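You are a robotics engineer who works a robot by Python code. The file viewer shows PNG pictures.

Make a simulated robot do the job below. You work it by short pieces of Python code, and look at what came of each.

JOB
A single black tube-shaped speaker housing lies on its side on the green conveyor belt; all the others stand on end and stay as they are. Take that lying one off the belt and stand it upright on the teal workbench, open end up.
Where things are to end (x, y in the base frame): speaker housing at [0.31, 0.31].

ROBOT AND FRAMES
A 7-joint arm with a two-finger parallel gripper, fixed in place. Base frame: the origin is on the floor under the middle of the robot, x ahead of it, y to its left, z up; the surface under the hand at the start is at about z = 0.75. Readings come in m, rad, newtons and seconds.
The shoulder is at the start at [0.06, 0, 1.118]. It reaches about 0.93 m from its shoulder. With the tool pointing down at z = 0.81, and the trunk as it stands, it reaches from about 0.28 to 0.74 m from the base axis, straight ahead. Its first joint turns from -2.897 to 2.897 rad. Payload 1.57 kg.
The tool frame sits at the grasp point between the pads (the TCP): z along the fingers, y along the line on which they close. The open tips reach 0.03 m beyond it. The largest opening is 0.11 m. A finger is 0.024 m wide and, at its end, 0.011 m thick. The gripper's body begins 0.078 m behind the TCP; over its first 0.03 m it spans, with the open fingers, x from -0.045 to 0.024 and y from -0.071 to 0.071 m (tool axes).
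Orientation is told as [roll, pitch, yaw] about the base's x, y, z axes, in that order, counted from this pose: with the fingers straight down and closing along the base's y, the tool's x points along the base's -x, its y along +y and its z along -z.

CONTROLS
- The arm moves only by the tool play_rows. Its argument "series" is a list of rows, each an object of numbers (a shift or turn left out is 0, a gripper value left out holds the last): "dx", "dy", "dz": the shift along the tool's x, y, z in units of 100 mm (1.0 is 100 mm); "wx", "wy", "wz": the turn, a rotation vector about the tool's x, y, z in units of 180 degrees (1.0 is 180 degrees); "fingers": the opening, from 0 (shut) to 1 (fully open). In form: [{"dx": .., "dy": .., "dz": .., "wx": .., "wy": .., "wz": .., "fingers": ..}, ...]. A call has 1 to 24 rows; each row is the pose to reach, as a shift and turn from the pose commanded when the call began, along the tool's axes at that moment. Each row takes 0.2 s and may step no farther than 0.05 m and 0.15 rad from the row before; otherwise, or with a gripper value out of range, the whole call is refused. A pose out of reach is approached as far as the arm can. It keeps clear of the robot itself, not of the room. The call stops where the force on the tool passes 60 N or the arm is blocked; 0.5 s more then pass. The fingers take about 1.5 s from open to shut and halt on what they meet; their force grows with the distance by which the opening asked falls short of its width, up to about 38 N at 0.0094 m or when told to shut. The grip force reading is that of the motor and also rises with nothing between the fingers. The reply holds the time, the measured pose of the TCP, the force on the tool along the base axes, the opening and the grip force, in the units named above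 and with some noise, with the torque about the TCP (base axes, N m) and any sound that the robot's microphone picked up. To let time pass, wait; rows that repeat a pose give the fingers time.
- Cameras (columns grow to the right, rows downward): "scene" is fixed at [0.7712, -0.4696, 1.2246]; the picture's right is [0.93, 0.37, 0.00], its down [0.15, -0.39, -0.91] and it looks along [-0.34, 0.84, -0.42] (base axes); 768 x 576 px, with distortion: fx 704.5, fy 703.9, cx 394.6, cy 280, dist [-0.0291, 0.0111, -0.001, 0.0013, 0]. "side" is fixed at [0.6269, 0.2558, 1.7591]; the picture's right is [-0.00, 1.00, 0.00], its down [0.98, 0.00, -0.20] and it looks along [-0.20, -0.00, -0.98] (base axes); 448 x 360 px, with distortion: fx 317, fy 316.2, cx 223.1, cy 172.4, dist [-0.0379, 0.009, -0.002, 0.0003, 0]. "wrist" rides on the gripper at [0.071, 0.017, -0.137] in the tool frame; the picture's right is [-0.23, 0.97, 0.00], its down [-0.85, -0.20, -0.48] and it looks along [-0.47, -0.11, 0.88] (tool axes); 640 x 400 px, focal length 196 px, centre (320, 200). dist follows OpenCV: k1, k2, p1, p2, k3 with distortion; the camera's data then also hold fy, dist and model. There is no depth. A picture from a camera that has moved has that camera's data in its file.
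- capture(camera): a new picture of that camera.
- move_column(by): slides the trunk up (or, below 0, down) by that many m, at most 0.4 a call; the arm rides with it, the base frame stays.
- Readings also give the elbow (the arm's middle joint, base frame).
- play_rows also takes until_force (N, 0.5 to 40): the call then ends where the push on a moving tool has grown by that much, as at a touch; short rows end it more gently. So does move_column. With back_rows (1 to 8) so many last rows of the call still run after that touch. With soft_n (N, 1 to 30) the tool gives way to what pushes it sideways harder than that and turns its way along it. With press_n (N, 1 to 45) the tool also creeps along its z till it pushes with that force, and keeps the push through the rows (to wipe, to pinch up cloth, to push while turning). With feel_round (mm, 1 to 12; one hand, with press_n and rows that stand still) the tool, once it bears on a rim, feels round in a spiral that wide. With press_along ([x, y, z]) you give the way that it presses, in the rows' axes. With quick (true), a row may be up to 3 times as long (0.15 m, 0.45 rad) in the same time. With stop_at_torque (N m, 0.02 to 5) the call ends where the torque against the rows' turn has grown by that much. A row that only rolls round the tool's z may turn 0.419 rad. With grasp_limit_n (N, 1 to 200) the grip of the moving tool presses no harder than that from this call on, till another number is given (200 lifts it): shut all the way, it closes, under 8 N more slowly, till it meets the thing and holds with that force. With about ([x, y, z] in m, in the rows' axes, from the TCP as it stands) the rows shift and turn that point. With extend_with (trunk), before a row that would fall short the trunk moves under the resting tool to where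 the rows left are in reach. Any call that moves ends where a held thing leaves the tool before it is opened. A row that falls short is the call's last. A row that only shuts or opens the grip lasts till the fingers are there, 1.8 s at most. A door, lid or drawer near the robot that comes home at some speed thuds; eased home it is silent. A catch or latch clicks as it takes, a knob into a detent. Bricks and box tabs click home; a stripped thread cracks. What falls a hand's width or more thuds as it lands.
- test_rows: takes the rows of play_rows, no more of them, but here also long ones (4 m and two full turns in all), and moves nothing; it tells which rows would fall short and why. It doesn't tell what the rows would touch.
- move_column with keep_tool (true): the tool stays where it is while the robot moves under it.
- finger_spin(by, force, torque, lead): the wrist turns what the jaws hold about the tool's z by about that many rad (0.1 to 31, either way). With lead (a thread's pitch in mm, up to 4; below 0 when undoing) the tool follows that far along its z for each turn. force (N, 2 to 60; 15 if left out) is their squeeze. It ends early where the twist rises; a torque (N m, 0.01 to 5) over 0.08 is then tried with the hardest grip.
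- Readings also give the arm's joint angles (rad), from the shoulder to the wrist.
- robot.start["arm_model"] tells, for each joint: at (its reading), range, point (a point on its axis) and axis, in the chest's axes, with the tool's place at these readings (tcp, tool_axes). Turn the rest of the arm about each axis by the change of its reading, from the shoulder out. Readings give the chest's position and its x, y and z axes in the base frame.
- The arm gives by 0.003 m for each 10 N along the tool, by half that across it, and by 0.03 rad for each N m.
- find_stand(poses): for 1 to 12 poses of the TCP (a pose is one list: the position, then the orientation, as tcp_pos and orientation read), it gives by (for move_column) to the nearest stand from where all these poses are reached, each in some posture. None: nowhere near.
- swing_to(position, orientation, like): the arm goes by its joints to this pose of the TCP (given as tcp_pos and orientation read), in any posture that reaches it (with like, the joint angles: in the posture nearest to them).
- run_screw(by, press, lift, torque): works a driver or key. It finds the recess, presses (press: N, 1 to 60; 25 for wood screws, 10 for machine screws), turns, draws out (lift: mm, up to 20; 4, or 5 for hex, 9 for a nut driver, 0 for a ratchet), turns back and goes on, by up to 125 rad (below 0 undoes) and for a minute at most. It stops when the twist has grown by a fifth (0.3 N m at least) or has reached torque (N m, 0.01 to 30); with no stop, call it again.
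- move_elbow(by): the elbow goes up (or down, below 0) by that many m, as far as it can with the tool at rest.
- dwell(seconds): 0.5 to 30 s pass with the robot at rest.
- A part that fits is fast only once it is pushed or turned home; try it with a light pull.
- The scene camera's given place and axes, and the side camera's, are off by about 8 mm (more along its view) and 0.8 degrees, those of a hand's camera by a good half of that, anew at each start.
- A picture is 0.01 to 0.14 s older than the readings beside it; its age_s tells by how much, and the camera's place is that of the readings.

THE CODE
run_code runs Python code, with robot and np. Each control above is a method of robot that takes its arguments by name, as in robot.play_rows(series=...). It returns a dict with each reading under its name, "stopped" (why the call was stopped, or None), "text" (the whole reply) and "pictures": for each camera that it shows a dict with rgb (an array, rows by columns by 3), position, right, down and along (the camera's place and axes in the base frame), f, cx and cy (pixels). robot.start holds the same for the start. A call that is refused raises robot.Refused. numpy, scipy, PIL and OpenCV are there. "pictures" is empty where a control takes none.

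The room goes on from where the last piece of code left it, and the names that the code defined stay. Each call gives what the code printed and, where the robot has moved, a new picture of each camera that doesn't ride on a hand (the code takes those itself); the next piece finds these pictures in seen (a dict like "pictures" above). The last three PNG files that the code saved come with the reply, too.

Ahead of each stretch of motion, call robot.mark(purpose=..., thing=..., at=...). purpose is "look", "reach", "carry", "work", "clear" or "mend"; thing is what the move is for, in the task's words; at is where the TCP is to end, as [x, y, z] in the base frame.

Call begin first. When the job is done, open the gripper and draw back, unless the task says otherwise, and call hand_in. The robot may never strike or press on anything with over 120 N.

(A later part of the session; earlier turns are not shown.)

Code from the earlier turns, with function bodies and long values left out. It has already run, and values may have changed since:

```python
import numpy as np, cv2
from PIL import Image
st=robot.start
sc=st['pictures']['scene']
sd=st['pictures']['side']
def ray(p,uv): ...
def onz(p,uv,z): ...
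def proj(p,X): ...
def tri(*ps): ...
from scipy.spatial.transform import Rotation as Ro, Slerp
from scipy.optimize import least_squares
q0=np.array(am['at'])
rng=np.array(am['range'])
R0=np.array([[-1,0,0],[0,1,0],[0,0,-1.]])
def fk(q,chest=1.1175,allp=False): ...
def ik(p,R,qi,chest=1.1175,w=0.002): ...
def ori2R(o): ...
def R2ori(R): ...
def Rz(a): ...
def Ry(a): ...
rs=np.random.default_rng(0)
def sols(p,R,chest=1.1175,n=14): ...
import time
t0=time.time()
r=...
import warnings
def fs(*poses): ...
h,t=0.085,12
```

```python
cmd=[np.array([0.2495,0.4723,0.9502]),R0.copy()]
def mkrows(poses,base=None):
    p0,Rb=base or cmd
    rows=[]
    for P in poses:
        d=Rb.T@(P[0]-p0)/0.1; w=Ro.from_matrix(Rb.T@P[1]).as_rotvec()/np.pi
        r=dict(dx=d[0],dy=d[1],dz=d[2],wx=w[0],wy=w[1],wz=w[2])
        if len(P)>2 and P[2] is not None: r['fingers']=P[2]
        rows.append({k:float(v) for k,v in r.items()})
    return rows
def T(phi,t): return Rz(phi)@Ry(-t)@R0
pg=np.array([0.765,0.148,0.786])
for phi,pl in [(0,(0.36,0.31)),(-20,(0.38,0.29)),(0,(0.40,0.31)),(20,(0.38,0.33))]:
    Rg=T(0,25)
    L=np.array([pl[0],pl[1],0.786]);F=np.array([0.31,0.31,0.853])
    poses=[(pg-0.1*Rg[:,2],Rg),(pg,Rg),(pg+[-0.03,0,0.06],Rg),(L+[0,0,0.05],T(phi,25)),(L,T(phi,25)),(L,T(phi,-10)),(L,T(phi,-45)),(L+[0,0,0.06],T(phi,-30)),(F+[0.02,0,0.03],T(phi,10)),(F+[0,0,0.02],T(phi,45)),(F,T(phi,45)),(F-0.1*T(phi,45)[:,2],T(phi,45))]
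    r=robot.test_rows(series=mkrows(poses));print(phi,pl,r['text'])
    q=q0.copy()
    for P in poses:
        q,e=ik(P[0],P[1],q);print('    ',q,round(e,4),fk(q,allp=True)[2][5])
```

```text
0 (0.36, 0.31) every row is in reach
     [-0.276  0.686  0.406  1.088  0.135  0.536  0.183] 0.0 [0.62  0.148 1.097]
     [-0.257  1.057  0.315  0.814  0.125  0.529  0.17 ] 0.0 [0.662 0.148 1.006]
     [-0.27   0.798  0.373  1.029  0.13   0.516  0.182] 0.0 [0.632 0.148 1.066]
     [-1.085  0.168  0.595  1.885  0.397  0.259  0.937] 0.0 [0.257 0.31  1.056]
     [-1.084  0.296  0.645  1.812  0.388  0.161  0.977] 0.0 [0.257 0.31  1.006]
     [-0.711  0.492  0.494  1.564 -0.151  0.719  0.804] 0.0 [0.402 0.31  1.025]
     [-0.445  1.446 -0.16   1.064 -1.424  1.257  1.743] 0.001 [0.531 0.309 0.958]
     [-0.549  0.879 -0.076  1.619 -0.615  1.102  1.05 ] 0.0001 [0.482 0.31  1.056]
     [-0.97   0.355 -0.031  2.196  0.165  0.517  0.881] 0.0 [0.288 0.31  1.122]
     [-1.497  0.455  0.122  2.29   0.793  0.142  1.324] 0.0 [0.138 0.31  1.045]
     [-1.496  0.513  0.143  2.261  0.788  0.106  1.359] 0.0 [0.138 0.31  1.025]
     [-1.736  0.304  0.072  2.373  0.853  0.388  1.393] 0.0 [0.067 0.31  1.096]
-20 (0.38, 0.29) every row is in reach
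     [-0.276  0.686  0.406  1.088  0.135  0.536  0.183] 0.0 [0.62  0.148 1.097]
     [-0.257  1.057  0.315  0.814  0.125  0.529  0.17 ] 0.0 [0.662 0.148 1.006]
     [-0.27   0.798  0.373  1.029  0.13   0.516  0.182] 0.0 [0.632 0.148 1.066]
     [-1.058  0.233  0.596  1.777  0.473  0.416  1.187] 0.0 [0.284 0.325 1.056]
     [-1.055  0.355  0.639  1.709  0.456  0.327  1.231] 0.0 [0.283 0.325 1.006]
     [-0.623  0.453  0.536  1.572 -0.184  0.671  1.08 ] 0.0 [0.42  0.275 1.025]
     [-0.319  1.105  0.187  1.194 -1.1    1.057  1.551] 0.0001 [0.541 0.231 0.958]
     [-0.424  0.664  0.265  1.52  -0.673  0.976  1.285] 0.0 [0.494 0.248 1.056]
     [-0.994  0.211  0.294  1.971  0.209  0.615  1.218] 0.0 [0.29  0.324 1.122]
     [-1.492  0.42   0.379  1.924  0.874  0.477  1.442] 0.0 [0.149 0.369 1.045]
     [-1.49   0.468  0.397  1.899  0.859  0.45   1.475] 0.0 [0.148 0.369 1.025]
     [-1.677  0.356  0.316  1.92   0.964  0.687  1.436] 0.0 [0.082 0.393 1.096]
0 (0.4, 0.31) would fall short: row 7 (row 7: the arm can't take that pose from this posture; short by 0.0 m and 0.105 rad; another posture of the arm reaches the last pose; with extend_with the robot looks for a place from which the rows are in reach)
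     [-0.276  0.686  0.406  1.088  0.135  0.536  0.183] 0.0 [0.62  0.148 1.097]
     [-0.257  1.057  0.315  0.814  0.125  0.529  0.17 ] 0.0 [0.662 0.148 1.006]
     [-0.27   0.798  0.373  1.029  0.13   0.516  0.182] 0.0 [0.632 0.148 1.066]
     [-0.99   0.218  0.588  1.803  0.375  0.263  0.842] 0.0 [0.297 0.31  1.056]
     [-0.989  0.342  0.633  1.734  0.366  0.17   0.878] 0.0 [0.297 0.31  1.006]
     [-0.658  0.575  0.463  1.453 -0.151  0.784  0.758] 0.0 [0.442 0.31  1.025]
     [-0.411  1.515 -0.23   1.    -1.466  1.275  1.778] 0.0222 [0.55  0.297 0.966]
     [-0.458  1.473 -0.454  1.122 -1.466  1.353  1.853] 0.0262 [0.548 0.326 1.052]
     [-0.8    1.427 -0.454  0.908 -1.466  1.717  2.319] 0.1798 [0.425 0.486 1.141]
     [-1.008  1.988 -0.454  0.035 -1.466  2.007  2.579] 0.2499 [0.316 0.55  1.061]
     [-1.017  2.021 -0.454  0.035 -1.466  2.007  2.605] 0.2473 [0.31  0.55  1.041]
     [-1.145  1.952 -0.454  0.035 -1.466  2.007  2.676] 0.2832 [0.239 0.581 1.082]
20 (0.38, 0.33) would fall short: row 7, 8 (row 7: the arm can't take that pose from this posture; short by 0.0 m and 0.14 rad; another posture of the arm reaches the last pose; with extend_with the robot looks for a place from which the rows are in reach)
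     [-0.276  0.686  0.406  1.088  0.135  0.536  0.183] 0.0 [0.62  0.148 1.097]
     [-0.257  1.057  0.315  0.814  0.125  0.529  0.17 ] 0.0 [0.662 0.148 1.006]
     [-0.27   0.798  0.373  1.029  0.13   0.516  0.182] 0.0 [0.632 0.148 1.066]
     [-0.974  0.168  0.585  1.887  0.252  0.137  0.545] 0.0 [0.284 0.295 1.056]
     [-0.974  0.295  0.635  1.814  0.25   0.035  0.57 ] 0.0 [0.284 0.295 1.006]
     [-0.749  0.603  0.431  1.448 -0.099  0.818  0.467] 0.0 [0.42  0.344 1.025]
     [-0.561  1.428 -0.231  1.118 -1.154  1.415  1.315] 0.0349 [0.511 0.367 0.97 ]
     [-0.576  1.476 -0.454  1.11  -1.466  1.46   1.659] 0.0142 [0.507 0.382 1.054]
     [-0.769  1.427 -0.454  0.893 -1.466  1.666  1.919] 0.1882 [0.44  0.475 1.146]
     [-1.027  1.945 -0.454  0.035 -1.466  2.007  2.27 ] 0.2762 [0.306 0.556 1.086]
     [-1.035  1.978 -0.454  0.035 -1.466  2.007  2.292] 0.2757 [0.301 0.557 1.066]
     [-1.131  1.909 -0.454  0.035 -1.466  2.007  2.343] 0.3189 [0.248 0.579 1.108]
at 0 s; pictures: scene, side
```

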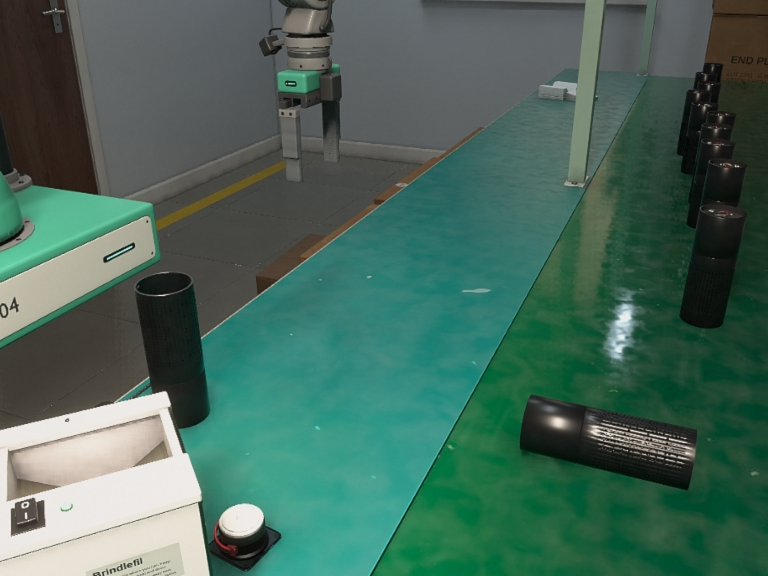

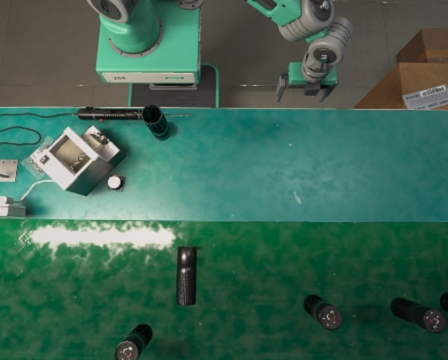

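```python
def dense(poses,n=5):
    out=[]
    for A,B in zip(poses[:-1],poses[1:]):
        s=Slerp([0,1],Ro.from_matrix([A[1],B[1]]))
        for u in np.linspace(0,1,n+1)[1:]: out.append((A[0]+(B[0]-A[0])*u,s(u).as_matrix()))
    return out
for phi,pl,t2 in [(-40,(0.37,0.27),-40),(-55,(0.36,0.25),-40),(-55,(0.37,0.30),-42),(-70,(0.38,0.30),-42)]:
    Rg=T(0,25)
    L=np.array([pl[0],pl[1],0.786]);F=np.array([0.31,0.31,0.853]);tf=90+t2
    poses=[(pg-0.1*Rg[:,2],Rg),(pg,Rg),(pg+[-0.03,0,0.06],Rg),(L+[0,0,0.05],T(phi,25)),(L,T(phi,25)),(L,T(phi,-10)),(L,T(phi,t2)),(L+[0,0,0.06],T(phi,t2+15)),(F+[0.02,0,0.03],T(phi,10)),(F+[0,0,0.02],T(phi,tf)),(F,T(phi,tf)),(F-0.1*T(phi,tf)[:,2],T(phi,tf))]
    r=robot.test_rows(series=mkrows(poses));print(phi,pl,r['text'])
    q=q0.copy()
    for i,P in enumerate(dense([tuple(cmd)]+poses)):
        q,e=ik(P[0],P[1],q)
        if i%5==4 and i>18: print('    ',q,round(e,4),fk(q,allp=True)[2][5],fk(q,allp=True)[2][4])
```

```text
-40 (0.37, 0.27) every row is in reach
     [-1.063  0.239  0.646  1.689  0.522  0.587  1.472] 0.0 [0.291 0.336 1.056] [0.24  0.323 1.113]
     [-1.058  0.357  0.688  1.622  0.494  0.504  1.52 ] 0.0 [0.291 0.336 1.006] [0.244 0.327 1.067]
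     [-0.581  0.317  0.659  1.629 -0.2    0.578  1.385] 0.0 [0.402 0.243 1.025] [0.378 0.209 1.09 ]
     [-0.253  0.671  0.571  1.389 -0.822  0.775  1.467] 0.0 [0.49  0.17  0.972] [0.479 0.108 1.018]
     [-0.392  0.322  0.58   1.608 -0.546  0.765  1.448] 0.0 [0.449 0.204 1.066] [0.428 0.152 1.119]
     [-1.     0.098  0.564  1.756  0.234  0.732  1.543] 0.0 [0.298 0.337 1.122] [0.256 0.305 1.179]
     [-1.481  0.553  0.522  1.528  1.09   0.783  1.462] 0.0 [0.167 0.43  1.029] [0.097 0.417 1.06 ]
     [-1.479  0.595  0.537  1.503  1.063  0.767  1.499] 0.0 [0.167 0.43  1.009] [0.098 0.418 1.042]
     [-1.624  0.64   0.391  1.419  1.291  0.949  1.309] 0.0 [0.109 0.479 1.073] [0.035 0.461 1.09 ]
-55 (0.36, 0.25) would fall short: row 12 (row 12: joint 5 at its end (1 is at the shoulder); short by 0.018 m and 0.0 rad; the last pose is in reach with the trunk moved by 0.05 m; with extend_with the robot looks for a place from which the rows are in reach)
     [-1.04   0.247  0.649  1.671  0.524  0.695  1.684] 0.0 [0.301 0.334 1.056] [0.249 0.322 1.112]
     [-1.035  0.363  0.691  1.604  0.49   0.612  1.735] 0.0 [0.301 0.334 1.006] [0.254 0.325 1.067]
     [-0.548  0.223  0.713  1.715 -0.198  0.493  1.602] 0.0 [0.384 0.215 1.025] [0.362 0.184 1.092]
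     [-0.172  0.497  0.699  1.542 -0.772  0.585  1.514] 0.0 [0.45  0.122 0.972] [0.437 0.065 1.023]
     [-0.335  0.177  0.657  1.739 -0.525  0.625  1.596] 0.0 [0.419 0.166 1.066] [0.398 0.117 1.123]
     [-0.993  0.121  0.574  1.707  0.232  0.792  1.793] 0.0 [0.306 0.345 1.122] [0.263 0.312 1.178]
     [-1.421  0.733  0.396  1.39   1.212  0.971  1.448] 0.0 [0.203 0.462 1.029] [0.129 0.458 1.051]
     [-1.418  0.767  0.413  1.366  1.174  0.959  1.492] 0.0 [0.203 0.462 1.009] [0.13  0.457 1.034]
     [-1.53   1.096 -0.229  1.494  1.466  1.081  1.222] 0.0081 [0.158 0.517 1.075] [0.081 0.514 1.08 ]
-55 (0.37, 0.3) every row is in reach
     [-1.082  0.383  0.604  1.499  0.559  0.781  1.668] 0.0 [0.311 0.384 1.056] [0.256 0.368 1.108]
     [-1.076  0.492  0.638  1.439  0.521  0.708  1.72 ] 0.0 [0.311 0.384 1.006] [0.26  0.37  1.063]
     [-0.635  0.318  0.685  1.583 -0.204  0.541  1.702] 0.0 [0.394 0.265 1.025] [0.371 0.229 1.09 ]
     [-0.261  0.592  0.67   1.424 -0.837  0.562  1.649] 0.0 [0.463 0.167 0.967] [0.456 0.105 1.013]
     [-0.413  0.279  0.64   1.609 -0.581  0.626  1.717] 0.0 [0.433 0.21  1.063] [0.416 0.156 1.115]
     [-0.994  0.115  0.584  1.701  0.232  0.793  1.792] 0.0 [0.306 0.345 1.122] [0.263 0.312 1.178]
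     [-1.409  0.682  0.425  1.406  1.156  0.968  1.484] 0.0 [0.206 0.458 1.036] [0.134 0.451 1.061]
     [-1.407  0.716  0.443  1.384  1.119  0.954  1.528] 0.0 [0.206 0.458 1.016] [0.135 0.45  1.043]
     [-1.519  1.062 -0.187  1.465  1.466  1.093  1.206] 0.0012 [0.164 0.518 1.083] [0.087 0.516 1.088]
-70 (0.38, 0.3) would fall short: row 12 (row 12: joint 5 at its end (1 is at the shoulder); short by 0.06 m and 0.0 rad; no clear posture reaches the last pose from here; it does with the tool turned by [-0.052, 0.157, -0.192] rad about the base axes; with extend_with the robot looks for a place from which the rows are in reach)
     [-1.034  0.468  0.582  1.381  0.57   0.918  1.834] 0.0 [0.345 0.396 1.056] [0.287 0.381 1.105]
     [-1.027  0.572  0.612  1.323  0.522  0.85   1.89 ] 0.0 [0.345 0.396 1.006] [0.291 0.382 1.06 ]
     [-0.627  0.292  0.721  1.573 -0.191  0.5    1.946] 0.0 [0.394 0.26  1.025] [0.371 0.225 1.09 ]
     [-0.237  0.468  0.778  1.497 -0.792  0.365  1.769] 0.0 [0.436 0.147 0.967] [0.428 0.089 1.017]
     [-0.405  0.191  0.706  1.653 -0.541  0.496  1.912] 0.0 [0.418 0.196 1.063] [0.399 0.145 1.117]
     [-0.978  0.13   0.603  1.65   0.215  0.851  2.045] 0.0 [0.315 0.35  1.122] [0.273 0.316 1.177]
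     [-1.343  0.888  0.248  1.297  1.321  1.139  1.434] 0.0 [0.248 0.48  1.036] [0.172 0.484 1.05 ]
     [-1.341  0.909  0.277  1.274  1.265  1.13   1.495] 0.0 [0.248 0.48  1.016] [0.173 0.482 1.034]
     [-1.423  1.111 -0.233  1.418  1.466  1.194  1.303] 0.0321 [0.215 0.517 1.087] [0.138 0.522 1.092]
at 0 s; pictures: scene, side
```

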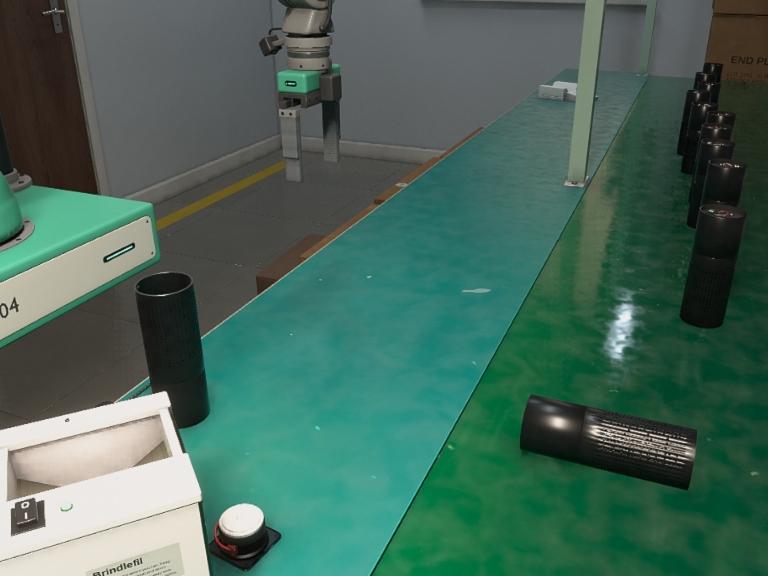

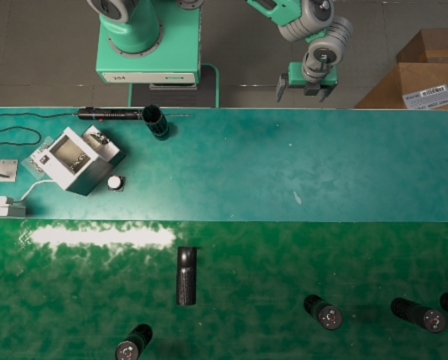

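```python
from scipy.interpolate import CubicSpline, PchipInterpolator
def ease(n):
    u=np.arange(1,n+1)/n
    return 0.5-0.5*np.cos(np.pi*u)
def play(poses,**kw):
    global last
    rows=mkrows(poses)
    last=robot.play_rows(series=rows,**kw)
    if last['stopped'] is None: cmd[0],cmd[1]=poses[-1][0].copy(),poses[-1][1].copy()
    else: cmd[0],cmd[1]=np.array(last['tcp_pos']),ori2R(last['orientation'])
    print(last['text']);return last
def steps(poses):
    P=[tuple(cmd)]+list(poses)
    return max(np.linalg.norm(b[0]-a[0]) for a,b in zip(P,P[1:])),max(Ro.from_matrix(a[1].T@b[1]).magnitude() for a,b in zip(P,P[1:]))
def bez(cp,u):
    cp=[np.array(c,float) for c in cp]
    while len(cp)>1: cp=[a+(b-a)*u for a,b in zip(cp,cp[1:])]
    return cp[0]
Rg=T(0,25);pre=pg-0.095*Rg[:,2]
poses=[(bez([cmd[0],[0.45,0.33,0.96],pre-0.07*Rg[:,2],pre],u),T(0,25*u),1.0) for u in ease(22)]
print(steps(poses),robot.test_rows(series=mkrows(poses))['text'])
robot.mark(purpose='reach',thing='lying speaker housing',at=[float(v) for v in pg])
play(poses)
w1=robot.capture(camera='wrist')['pictures']['wrist']
Image.fromarray(w1['rgb']).resize((1600,1000),Image.LANCZOS).save('a.png')
```

```text
(np.float64(0.0502703619342933), 0.03104828127890087) every row is in reach
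Traceback (most recent call last):
  File "code9", line 24, in <module>
    play(poses)
    ~~~~^^^^^^^
  File "code9", line 9, in play
    last=robot.play_rows(series=rows,**kw)
Refused: row 10 steps farther than a row can; nothing moved
at 0 s; pictures: scene, side
```

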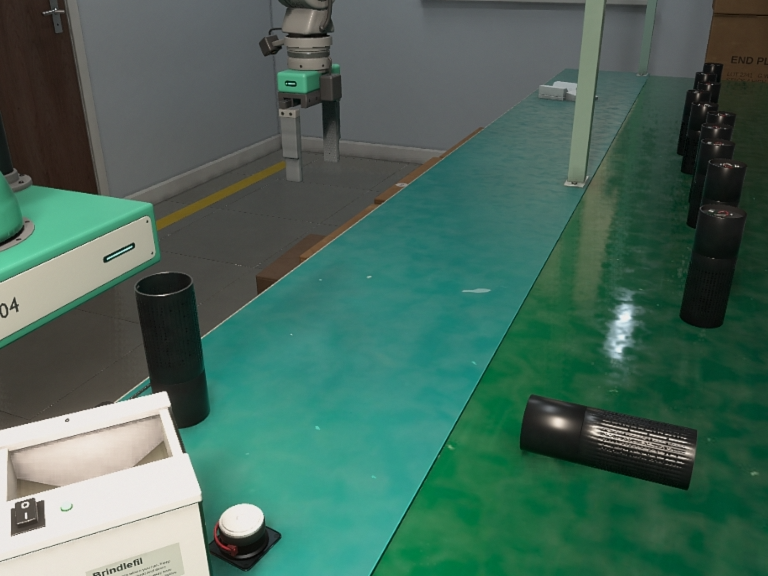

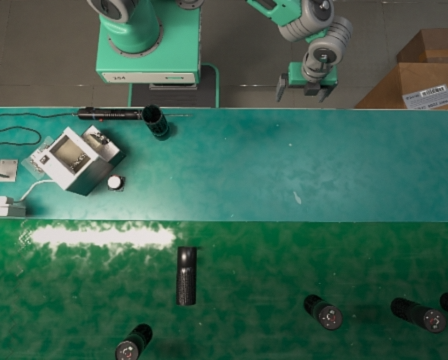

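```python
poses=[(bez([cmd[0],[0.45,0.33,0.96],pre-0.07*Rg[:,2],pre],u),T(0,25*u),1.0) for u in ease(24)]
print(steps(poses))
robot.mark(purpose='reach',thing='lying speaker housing',at=[float(v) for v in pg])
play(poses)
w1=robot.capture(camera='wrist')['pictures']['wrist']
Image.fromarray(w1['rgb']).resize((1600,1000),Image.LANCZOS).save('a.png')
```

```text
(np.float64(0.04601844368246772), 0.028476397679136352)
time: 5.1
tcp_pos: [0.7237, 0.1471, 0.8718]
orientation: [0.0, -0.434, 0.001]
contact_force: [0.1, 0.6, 0.3]
moment: [0.03, -0.04, -0.01]
grip_width: 0.1099
gripper_force: 0.1
joint angles: [-0.274, 0.693, 0.422, 1.065, 0.133, 0.536, 0.18]
elbow: [0.3083, 0.068, 1.2762]
joints allow a turn about the tool's z of: [2.793, -3.142]
trunk travel left (down, up): [-0.525, 0.065]
chest position: [0.0001, 0.0001, 1.1175]
chest axes: [[1.0, 0.0, -0.0001], [0.0, 1.0, -0.0001], [0.0001, 0.0001, 1.0]]
at 5 s; pictures: scene, side, a.png
```

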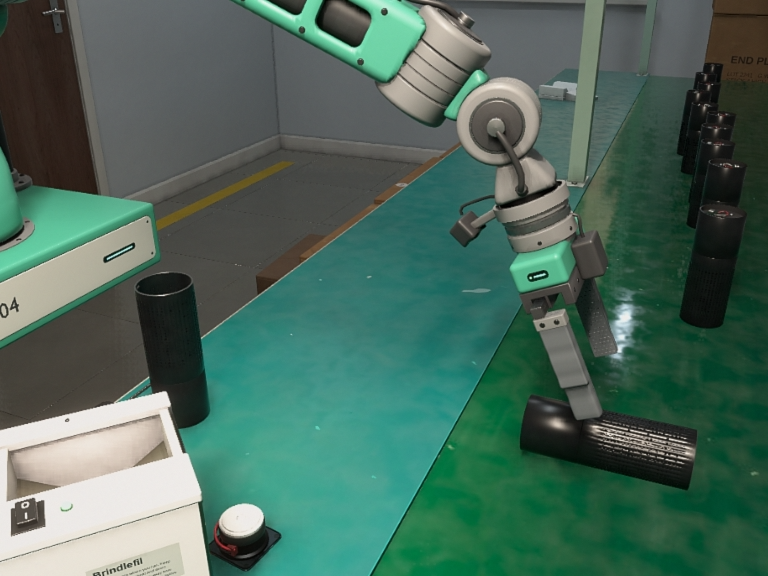

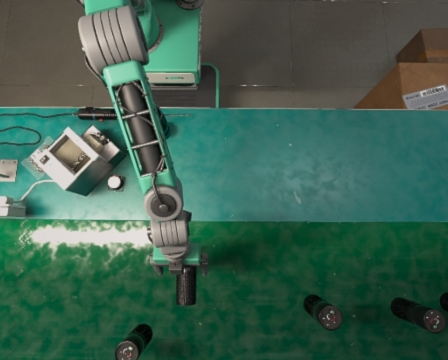

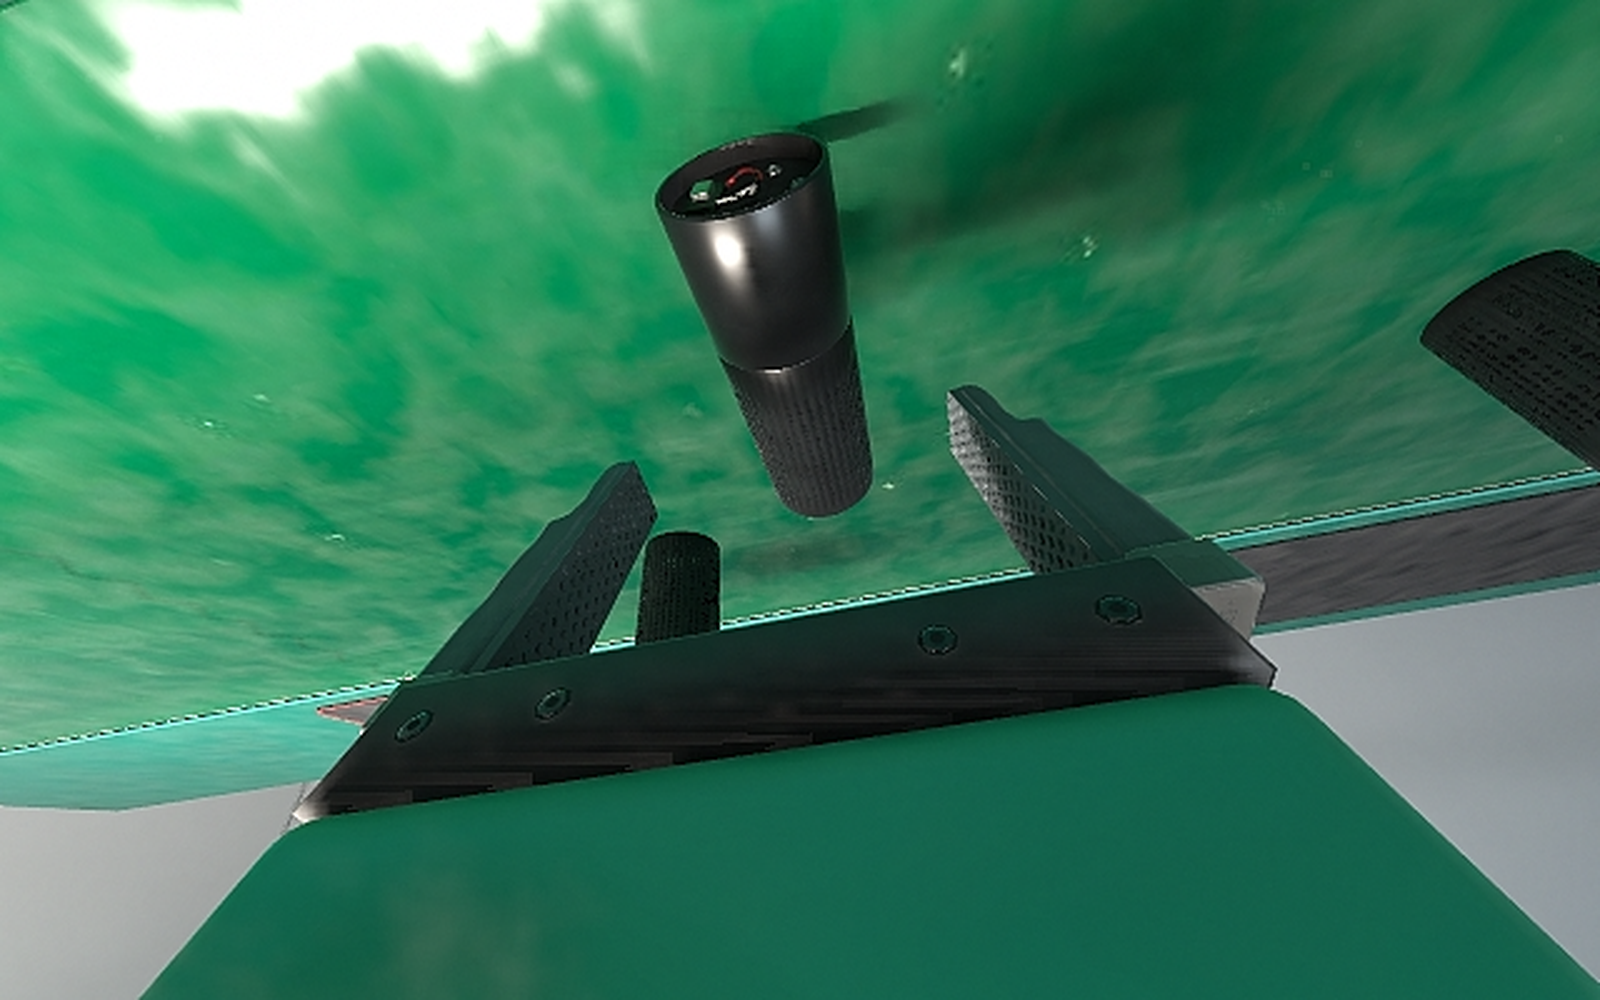

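```python
sc1=seen['scene'];sd1=seen['side'];r1=last
def crop(p,box,s,name,pts=None):
    im=Image.fromarray(p['rgb']).crop(box).resize(((box[2]-box[0])*s,(box[3]-box[1])*s),Image.BICUBIC)
    a=np.array(im)
    if pts is not None:
        for u,v in pts: cv2.circle(a,(int(round((u+0.5-box[0])*s)),int(round((v+0.5-box[1])*s))),2,(255,0,0),-1)
    Image.fromarray(a).save(name)
def tips(r,w=0.055):
    p=np.array(r['tcp_pos']);R=ori2R(r['orientation'])
    return np.array([p+R@[x,y,0.03] for y in(-w-0.011,-w,w,w+0.011) for x in(-0.012,0.012)])
crop(sc1,(550,320,650,430),10,'a.png',proj(sc1,tips(r1)))
crop(sc,(270,130,360,200),12,'b.png',proj(sc,tips(st)))
crop(w1,(220,130,420,230),7,'c.png',proj(w1,tips(r1)))
```

```text
at 5 s; pictures: a.png, b.png, c.png
```

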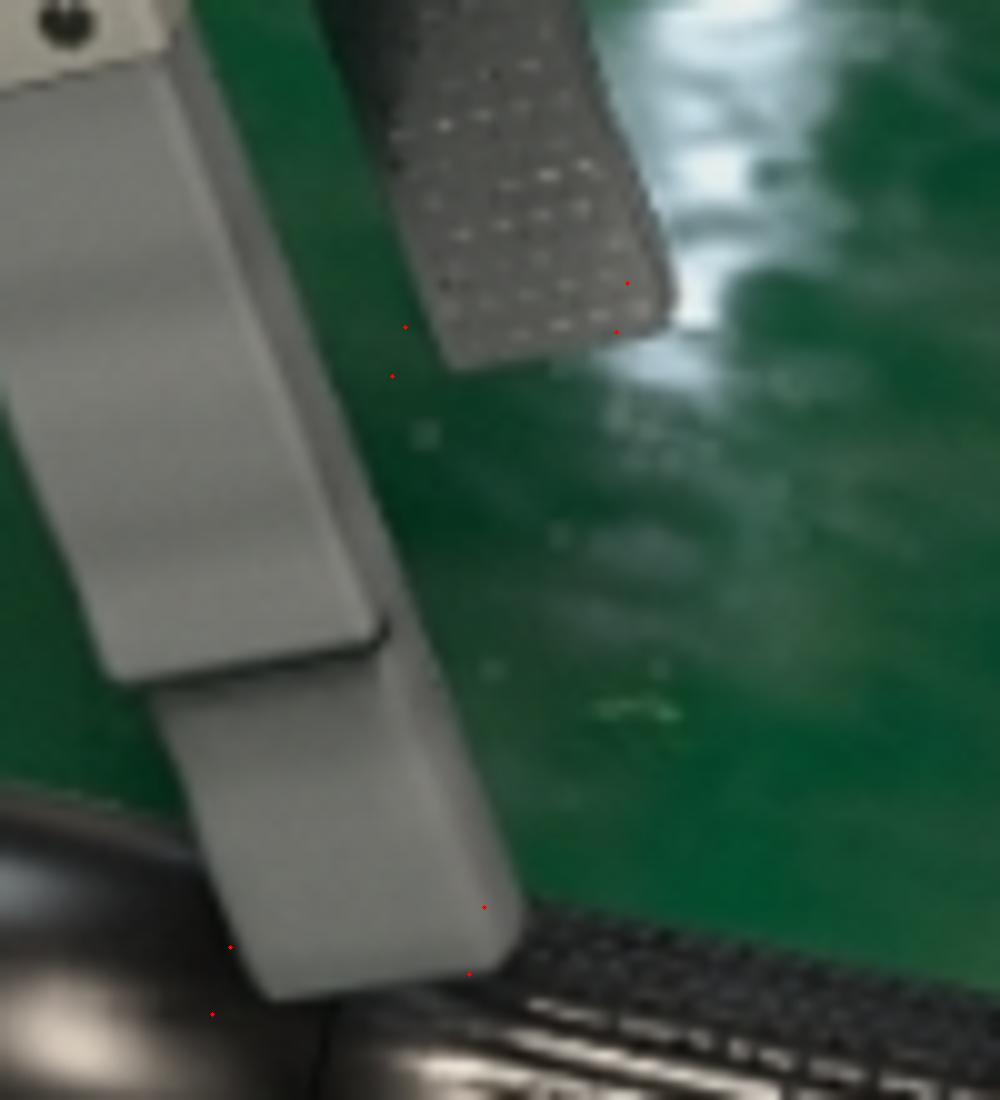

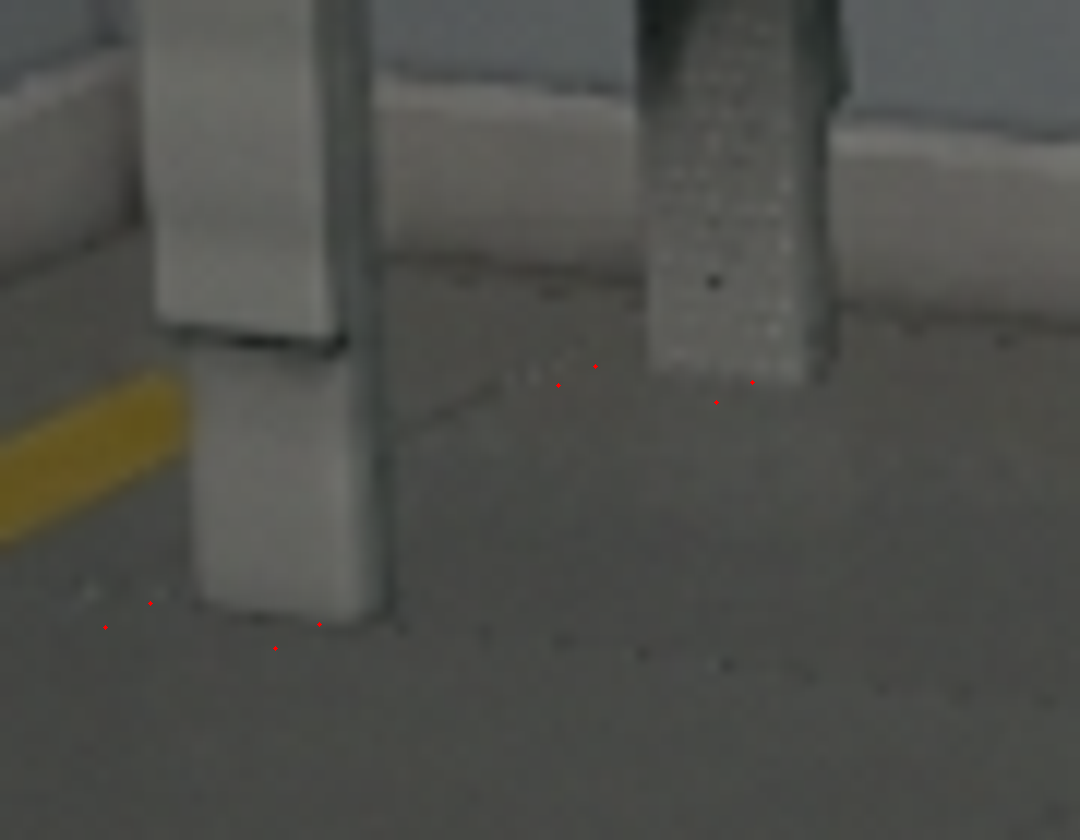

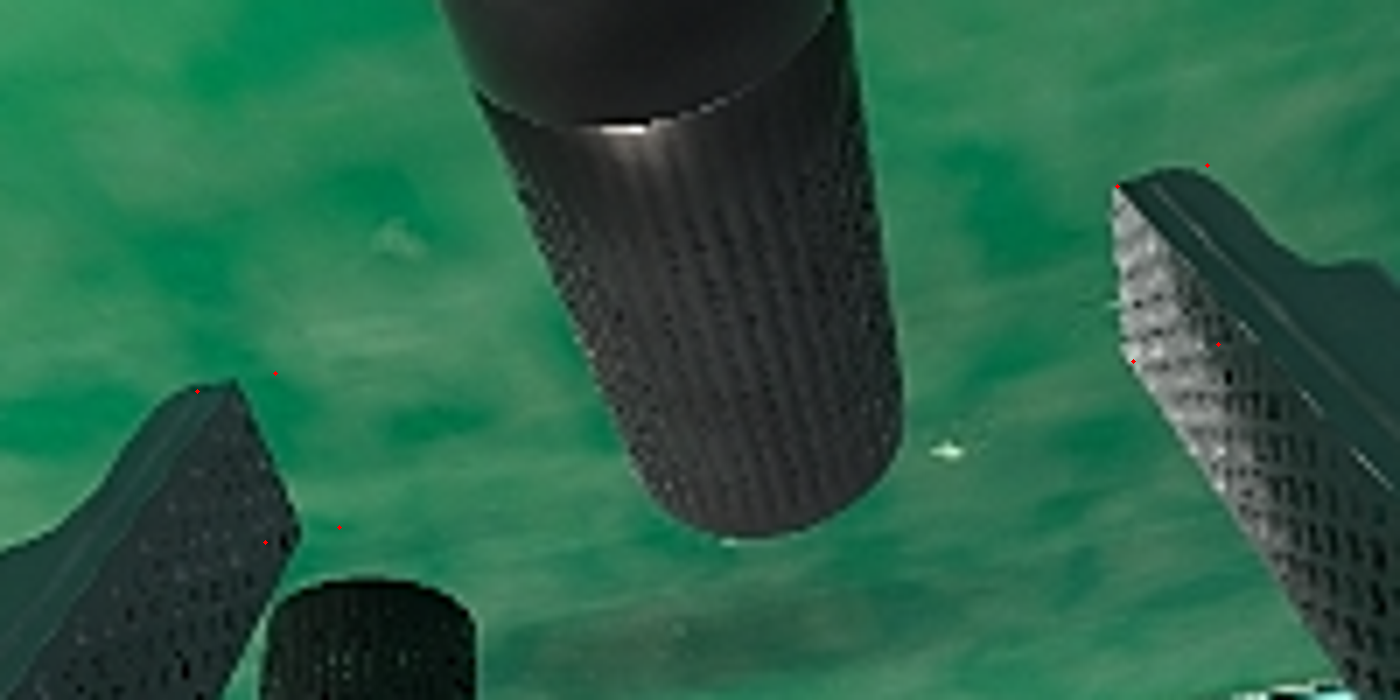

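```python
def adj(p,d,own=True):
    # d: shift and turn in the camera's own axes
    B=np.stack([p['right'],p['down'],p['along']],1)
    B2=B@Ro.from_rotvec(d[3:]).as_matrix()
    q=dict(p);q['position']=p['position']+B@d[:3];q['right'],q['down'],q['along']=B2.T
    return q
def outline(p,box,seed,thr=None,up=4):
    im=cv2.resize(p['rgb'][box[1]:box[3],box[0]:box[2]],None,fx=up,fy=up,interpolation=cv2.INTER_CUBIC).astype(float)
    g=im[...,1]-im[...,0]
    m=(g<thr).astype(np.uint8)
    m=cv2.morphologyEx(m,cv2.MORPH_OPEN,np.ones((7,7),np.uint8))
    n,lab=cv2.connectedComponents(m);m=(lab==lab[(seed[1]-box[1])*up,(seed[0]-box[0])*up]).astype(np.uint8)
    c=max(cv2.findContours(m,cv2.RETR_EXTERNAL,cv2.CHAIN_APPROX_NONE)[0],key=len)[:,0].astype(float)
    c=(c+0.5)/up-0.5+box[:2]
    return c[::max(1,len(c)//80)]
def cyl(c0,a,L,r,n=72):
    e1=np.cross(a,[0.3,0.1,1] if abs(a[2])<0.8 else [1,0,0]);e1/=np.linalg.norm(e1);e2=np.cross(a,e1)
    th=np.linspace(0,2*np.pi,n,endpoint=False);C=r*(np.outer(np.cos(th),e1)+np.outer(np.sin(th),e2))
    return np.r_[c0+C,c0+a*L+C]
def sdist(P,pts):
    H=P[cv2.convexHull(P.astype(np.float32),returnPoints=False)[:,0]]
    E=np.roll(H,-1,0)-H;N=np.stack([E[:,1],-E[:,0]],1);N/=np.linalg.norm(N,axis=1)[:,None]+1e-12
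    if ((H.mean(0)-H)*N).sum()>0:N=-N
    return (((pts[:,None]-H[None])*N[None]).sum(2)).max(1)
o_sc=outline(sc,(500,380,720,505),(560,430),20);o_sd=outline(sd,(165,238,210,315),(187,280),22);o_w=outline(w1,(250,40,365,212),(310,120),30)
def cp(box,s,xy): return np.array(xy)/s-0.5+box[:2]
t1=tips(r1);t0_=tips(st)
refs_sc=[(t1[5],cp((550,320),10,(450,373))),(t1[4],cp((550,320),10,(670,330))),(t1[1],cp((550,320),10,(265,1005))),(t1[0],cp((550,320),10,(510,970))),
 (t0_[5],cp((270,130),12,(650,370))),(t0_[4],cp((270,130),12,(805,387))),(t0_[1],cp((270,130),12,(197,603))),(t0_[0],cp((270,130),12,(360,626)))]
refs_w=[(t1[3],cp((220,130),7,(236,378))),(t1[2],cp((220,130),7,(303,532))),(t1[5],cp((220,130),7,(1112,186))),(t1[4],cp((220,130),7,(1125,355)))]
print(proj(w1,t1[2:6]),[b for a,b in refs_w])
def res(x):
    a=np.array([np.cos(x[3]),np.sin(x[3]),0]);C=cyl(x[:3],a,x[4],x[5])
    A=adj(sc,x[6:12]);B=adj(sd,x[12:18]);W=adj(w1,x[18:24])
    r=[sdist(proj(A,C),o_sc)/2,sdist(proj(B,C),o_sd)/2,sdist(proj(W,C),o_w)/2]
    r+=[(proj(A,X)[0]-uv)/1.0 for X,uv in refs_sc]+[(proj(W,X)[0]-uv)/2 for X,uv in refs_w]
    s=np.array([.005,.005,.008,.009,.009,.009])
    r+=[x[6:12]/s,x[12:18]/s,x[18:24]/(s*0.6)]
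    return np.concatenate(r)
x=np.r_[0.667,0.148,0.777,0,0.164,0.028,np.zeros(18)]
s=least_squares(res,x,loss='soft_l1',x_scale=0.01);X=s.x
np.set_printoptions(precision=4)
print(X[:6],'\n',X[6:].reshape(3,6),np.abs(s.fun).mean(),'belt z',X[2]-X[5])
C=cyl(X[:3],np.array([np.cos(X[3]),np.sin(X[3]),0]),X[4],X[5])
crop(sc,(500,380,720,505),6,'a.png',proj(adj(sc,X[6:12]),C));crop(w1,(230,40,400,215),6,'b.png',proj(adj(w1,X[18:24]),C));crop(sd,(165,238,210,315),10,'c.png',proj(adj(sd,X[12:18]),C))
```

```text
[[267.966 204.792]
 [258.806 182.806]
 [381.307 181.131]
 [379.016 156.004]] [array([253.214, 183.5  ]), array([262.786, 205.5  ]), array([378.357, 156.071]), array([380.214, 180.214])]
[ 0.6703  0.1499  0.7765 -0.0017  0.1636  0.0286] 
 [[ 0.0011  0.0011 -0.0019 -0.001  -0.0102 -0.0064]
 [ 0.0014  0.0016 -0.0071 -0.0102  0.0035 -0.0022]
 [ 0.0027 -0.0005  0.0058 -0.001   0.0007  0.0012]] 0.19105312172280361 belt z 0.7478148935677833
at 5 s; pictures: a.png, b.png, c.png
```

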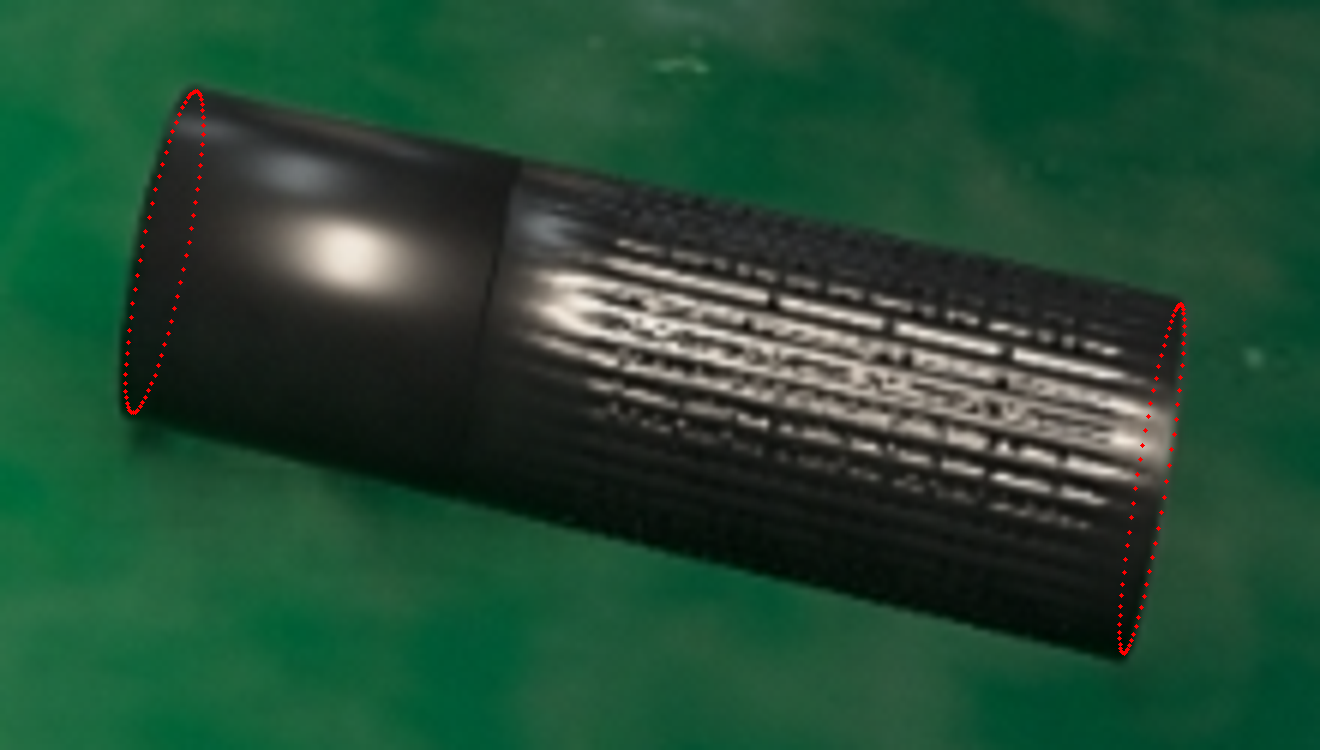

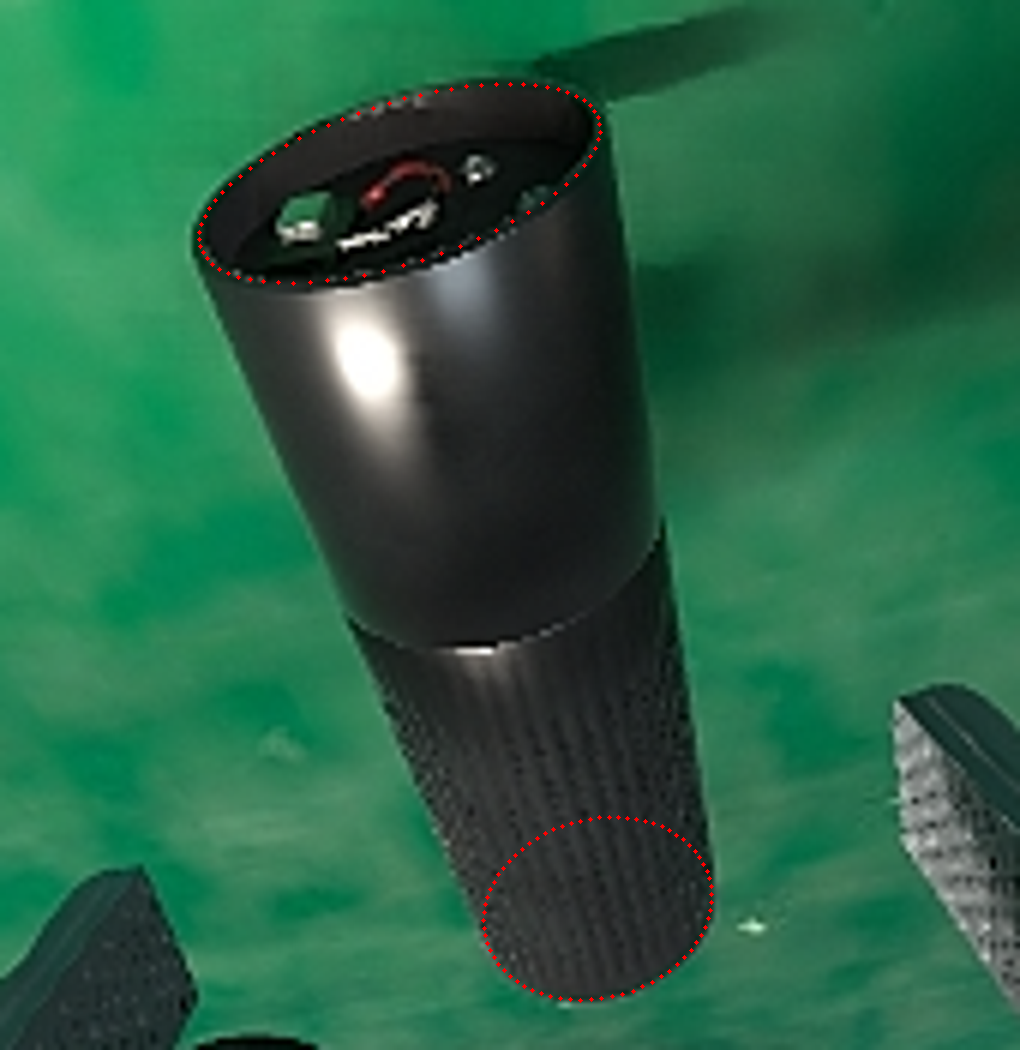

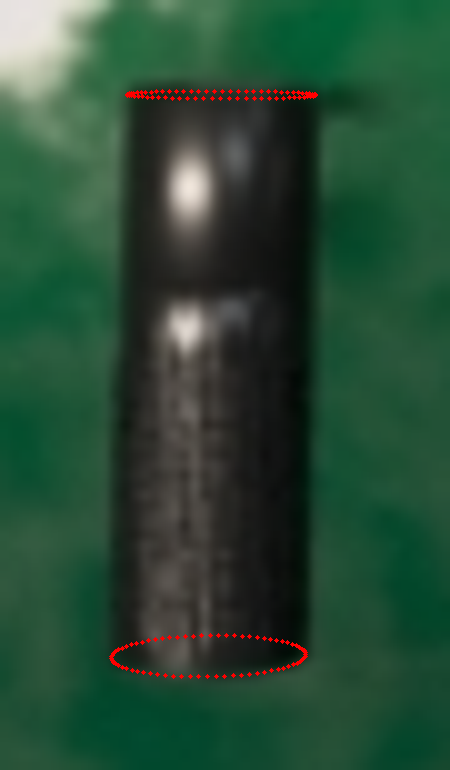

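```python
pg=np.array([0.755,0.150,0.785])
p0=cmd[0].copy()
poses=[(p0+(pg-p0)*u,Rg,1.0-0.22*u) for u in ease(8)]
robot.mark(purpose='reach',thing='lying speaker housing',at=[float(v) for v in pg])
r=play(poses)
if r['stopped'] is None and np.linalg.norm(r['contact_force'])<5:
    r=play([(pg,Rg,0.0)],grasp_limit_n=28)
rgrip=r
w2=robot.capture(camera='wrist')['pictures']['wrist']
Image.fromarray(w2['rgb']).resize((1280,800),Image.LANCZOS).save('a.png')
```

```text
time: 7.4
tcp_pos: [0.7554, 0.1472, 0.7864]
orientation: [0.002, -0.434, 0.0]
contact_force: [0.6, -0.2, 0.8]
moment: [0.02, -0.01, -0.01]
grip_width: 0.0859
gripper_force: 0.2
joint angles: [-0.26, 0.998, 0.372, 0.841, 0.122, 0.504, 0.178]
elbow: [0.3422, 0.076, 1.1968]
joints allow a turn about the tool's z of: [2.793, -3.142]
trunk travel left (down, up): [-0.525, 0.065]
chest position: [0.0001, 0.0001, 1.1175]
chest axes: [[1.0, 0.0, -0.0001], [0.0, 1.0, -0.0001], [0.0001, 0.0001, 1.0]]
time: 9.6
tcp_pos: [0.7556, 0.1469, 0.7865]
orientation: [0.0, -0.433, 0.0]
contact_force: [0.1, 0.1, 1.1]
mean force: [-0.25, 0.09, -0.21]
moment: [0.01, -0.02, 0.05]
grip_width: 0.0596
gripper_force: 24.9
joint angles: [-0.26, 1.0, 0.37, 0.84, 0.122, 0.508, 0.176]
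elbow: [0.342, 0.0767, 1.1988]
joints allow a turn about the tool's z of: [2.793, -3.142]
trunk travel left (down, up): [-0.525, 0.065]
chest position: [0.0, 0.0001, 1.1175]
chest axes: [[1.0, 0.0001, 0.0], [-0.0001, 1.0, -0.0001], [0.0, 0.0001, 1.0]]
at 10 s; pictures: scene, side, a.png
```

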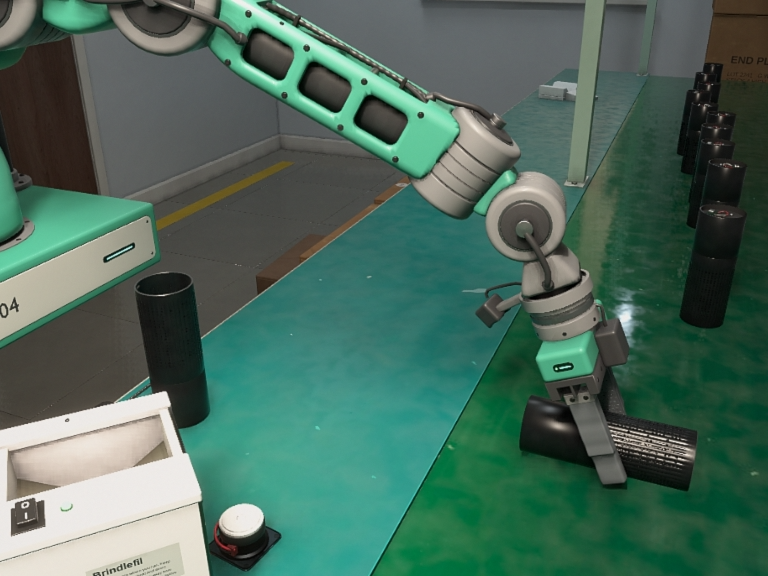

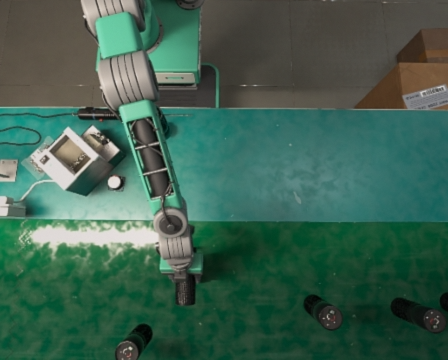

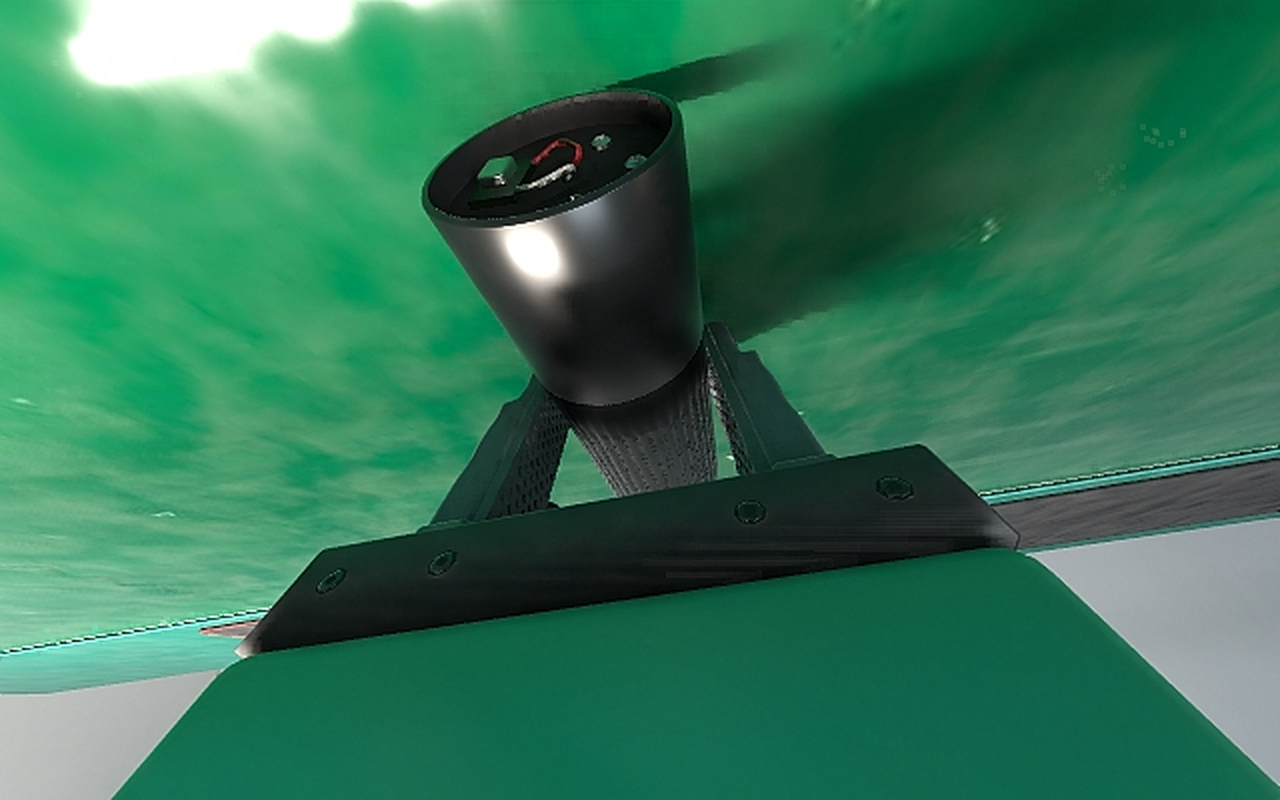

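```python
phi=-35
Lp=np.array([0.385,0.27,0.802])
p0=cmd[0].copy()
def sm(u,a,b):
    v=np.clip((u-a)/(b-a),0,1);return v*v*(3-2*v)
poses=[(bez([p0,p0+[0,0,0.10],[0.57,0.21,0.87],Lp+[0,0,0.08],Lp],u),T(phi*sm(u,0.15,0.9),25)) for u in ease(22)]
print(steps(poses),robot.test_rows(series=mkrows(poses))['text'])
robot.mark(purpose='carry',thing='speaker housing, to the bench for a slanted regrip',at=[0.385,0.27,0.789])
r=play(poses)
w3=robot.capture(camera='wrist')['pictures']['wrist']
Image.fromarray(w3['rgb']).resize((1280,800),Image.LANCZOS).save('a.png')
print('change in wrist picture over the tube',np.abs(w3['rgb'][45:200,215:345].astype(int)-w2['rgb'][45:200,215:345]).mean())
```

```text
(np.float64(0.04126731192924277), 0.08660515392088332) every row is in reach
time: 14.5
tcp_pos: [0.3844, 0.2714, 0.8045]
orientation: [0.0, -0.439, -0.606]
contact_force: [-0.4, 0.4, -1.1]
moment: [-0.07, -0.02, -0.01]
grip_width: 0.0596
gripper_force: 24.4
joint angles: [-1.031, 0.288, 0.717, 1.625, 0.499, 0.489, 1.396]
elbow: [0.1615, 0.1705, 1.3213]
joints allow a turn about the tool's z of: [1.571, -4.363]
trunk travel left (down, up): [-0.525, 0.065]
chest position: [0.0, 0.0002, 1.1175]
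chest axes: [[1.0, 0.0, 0.0], [0.0, 1.0, -0.0002], [0.0, 0.0002, 1.0]]
change in wrist picture over the tube 48.36785773366419
at 15 s; pictures: scene, side, a.png
```

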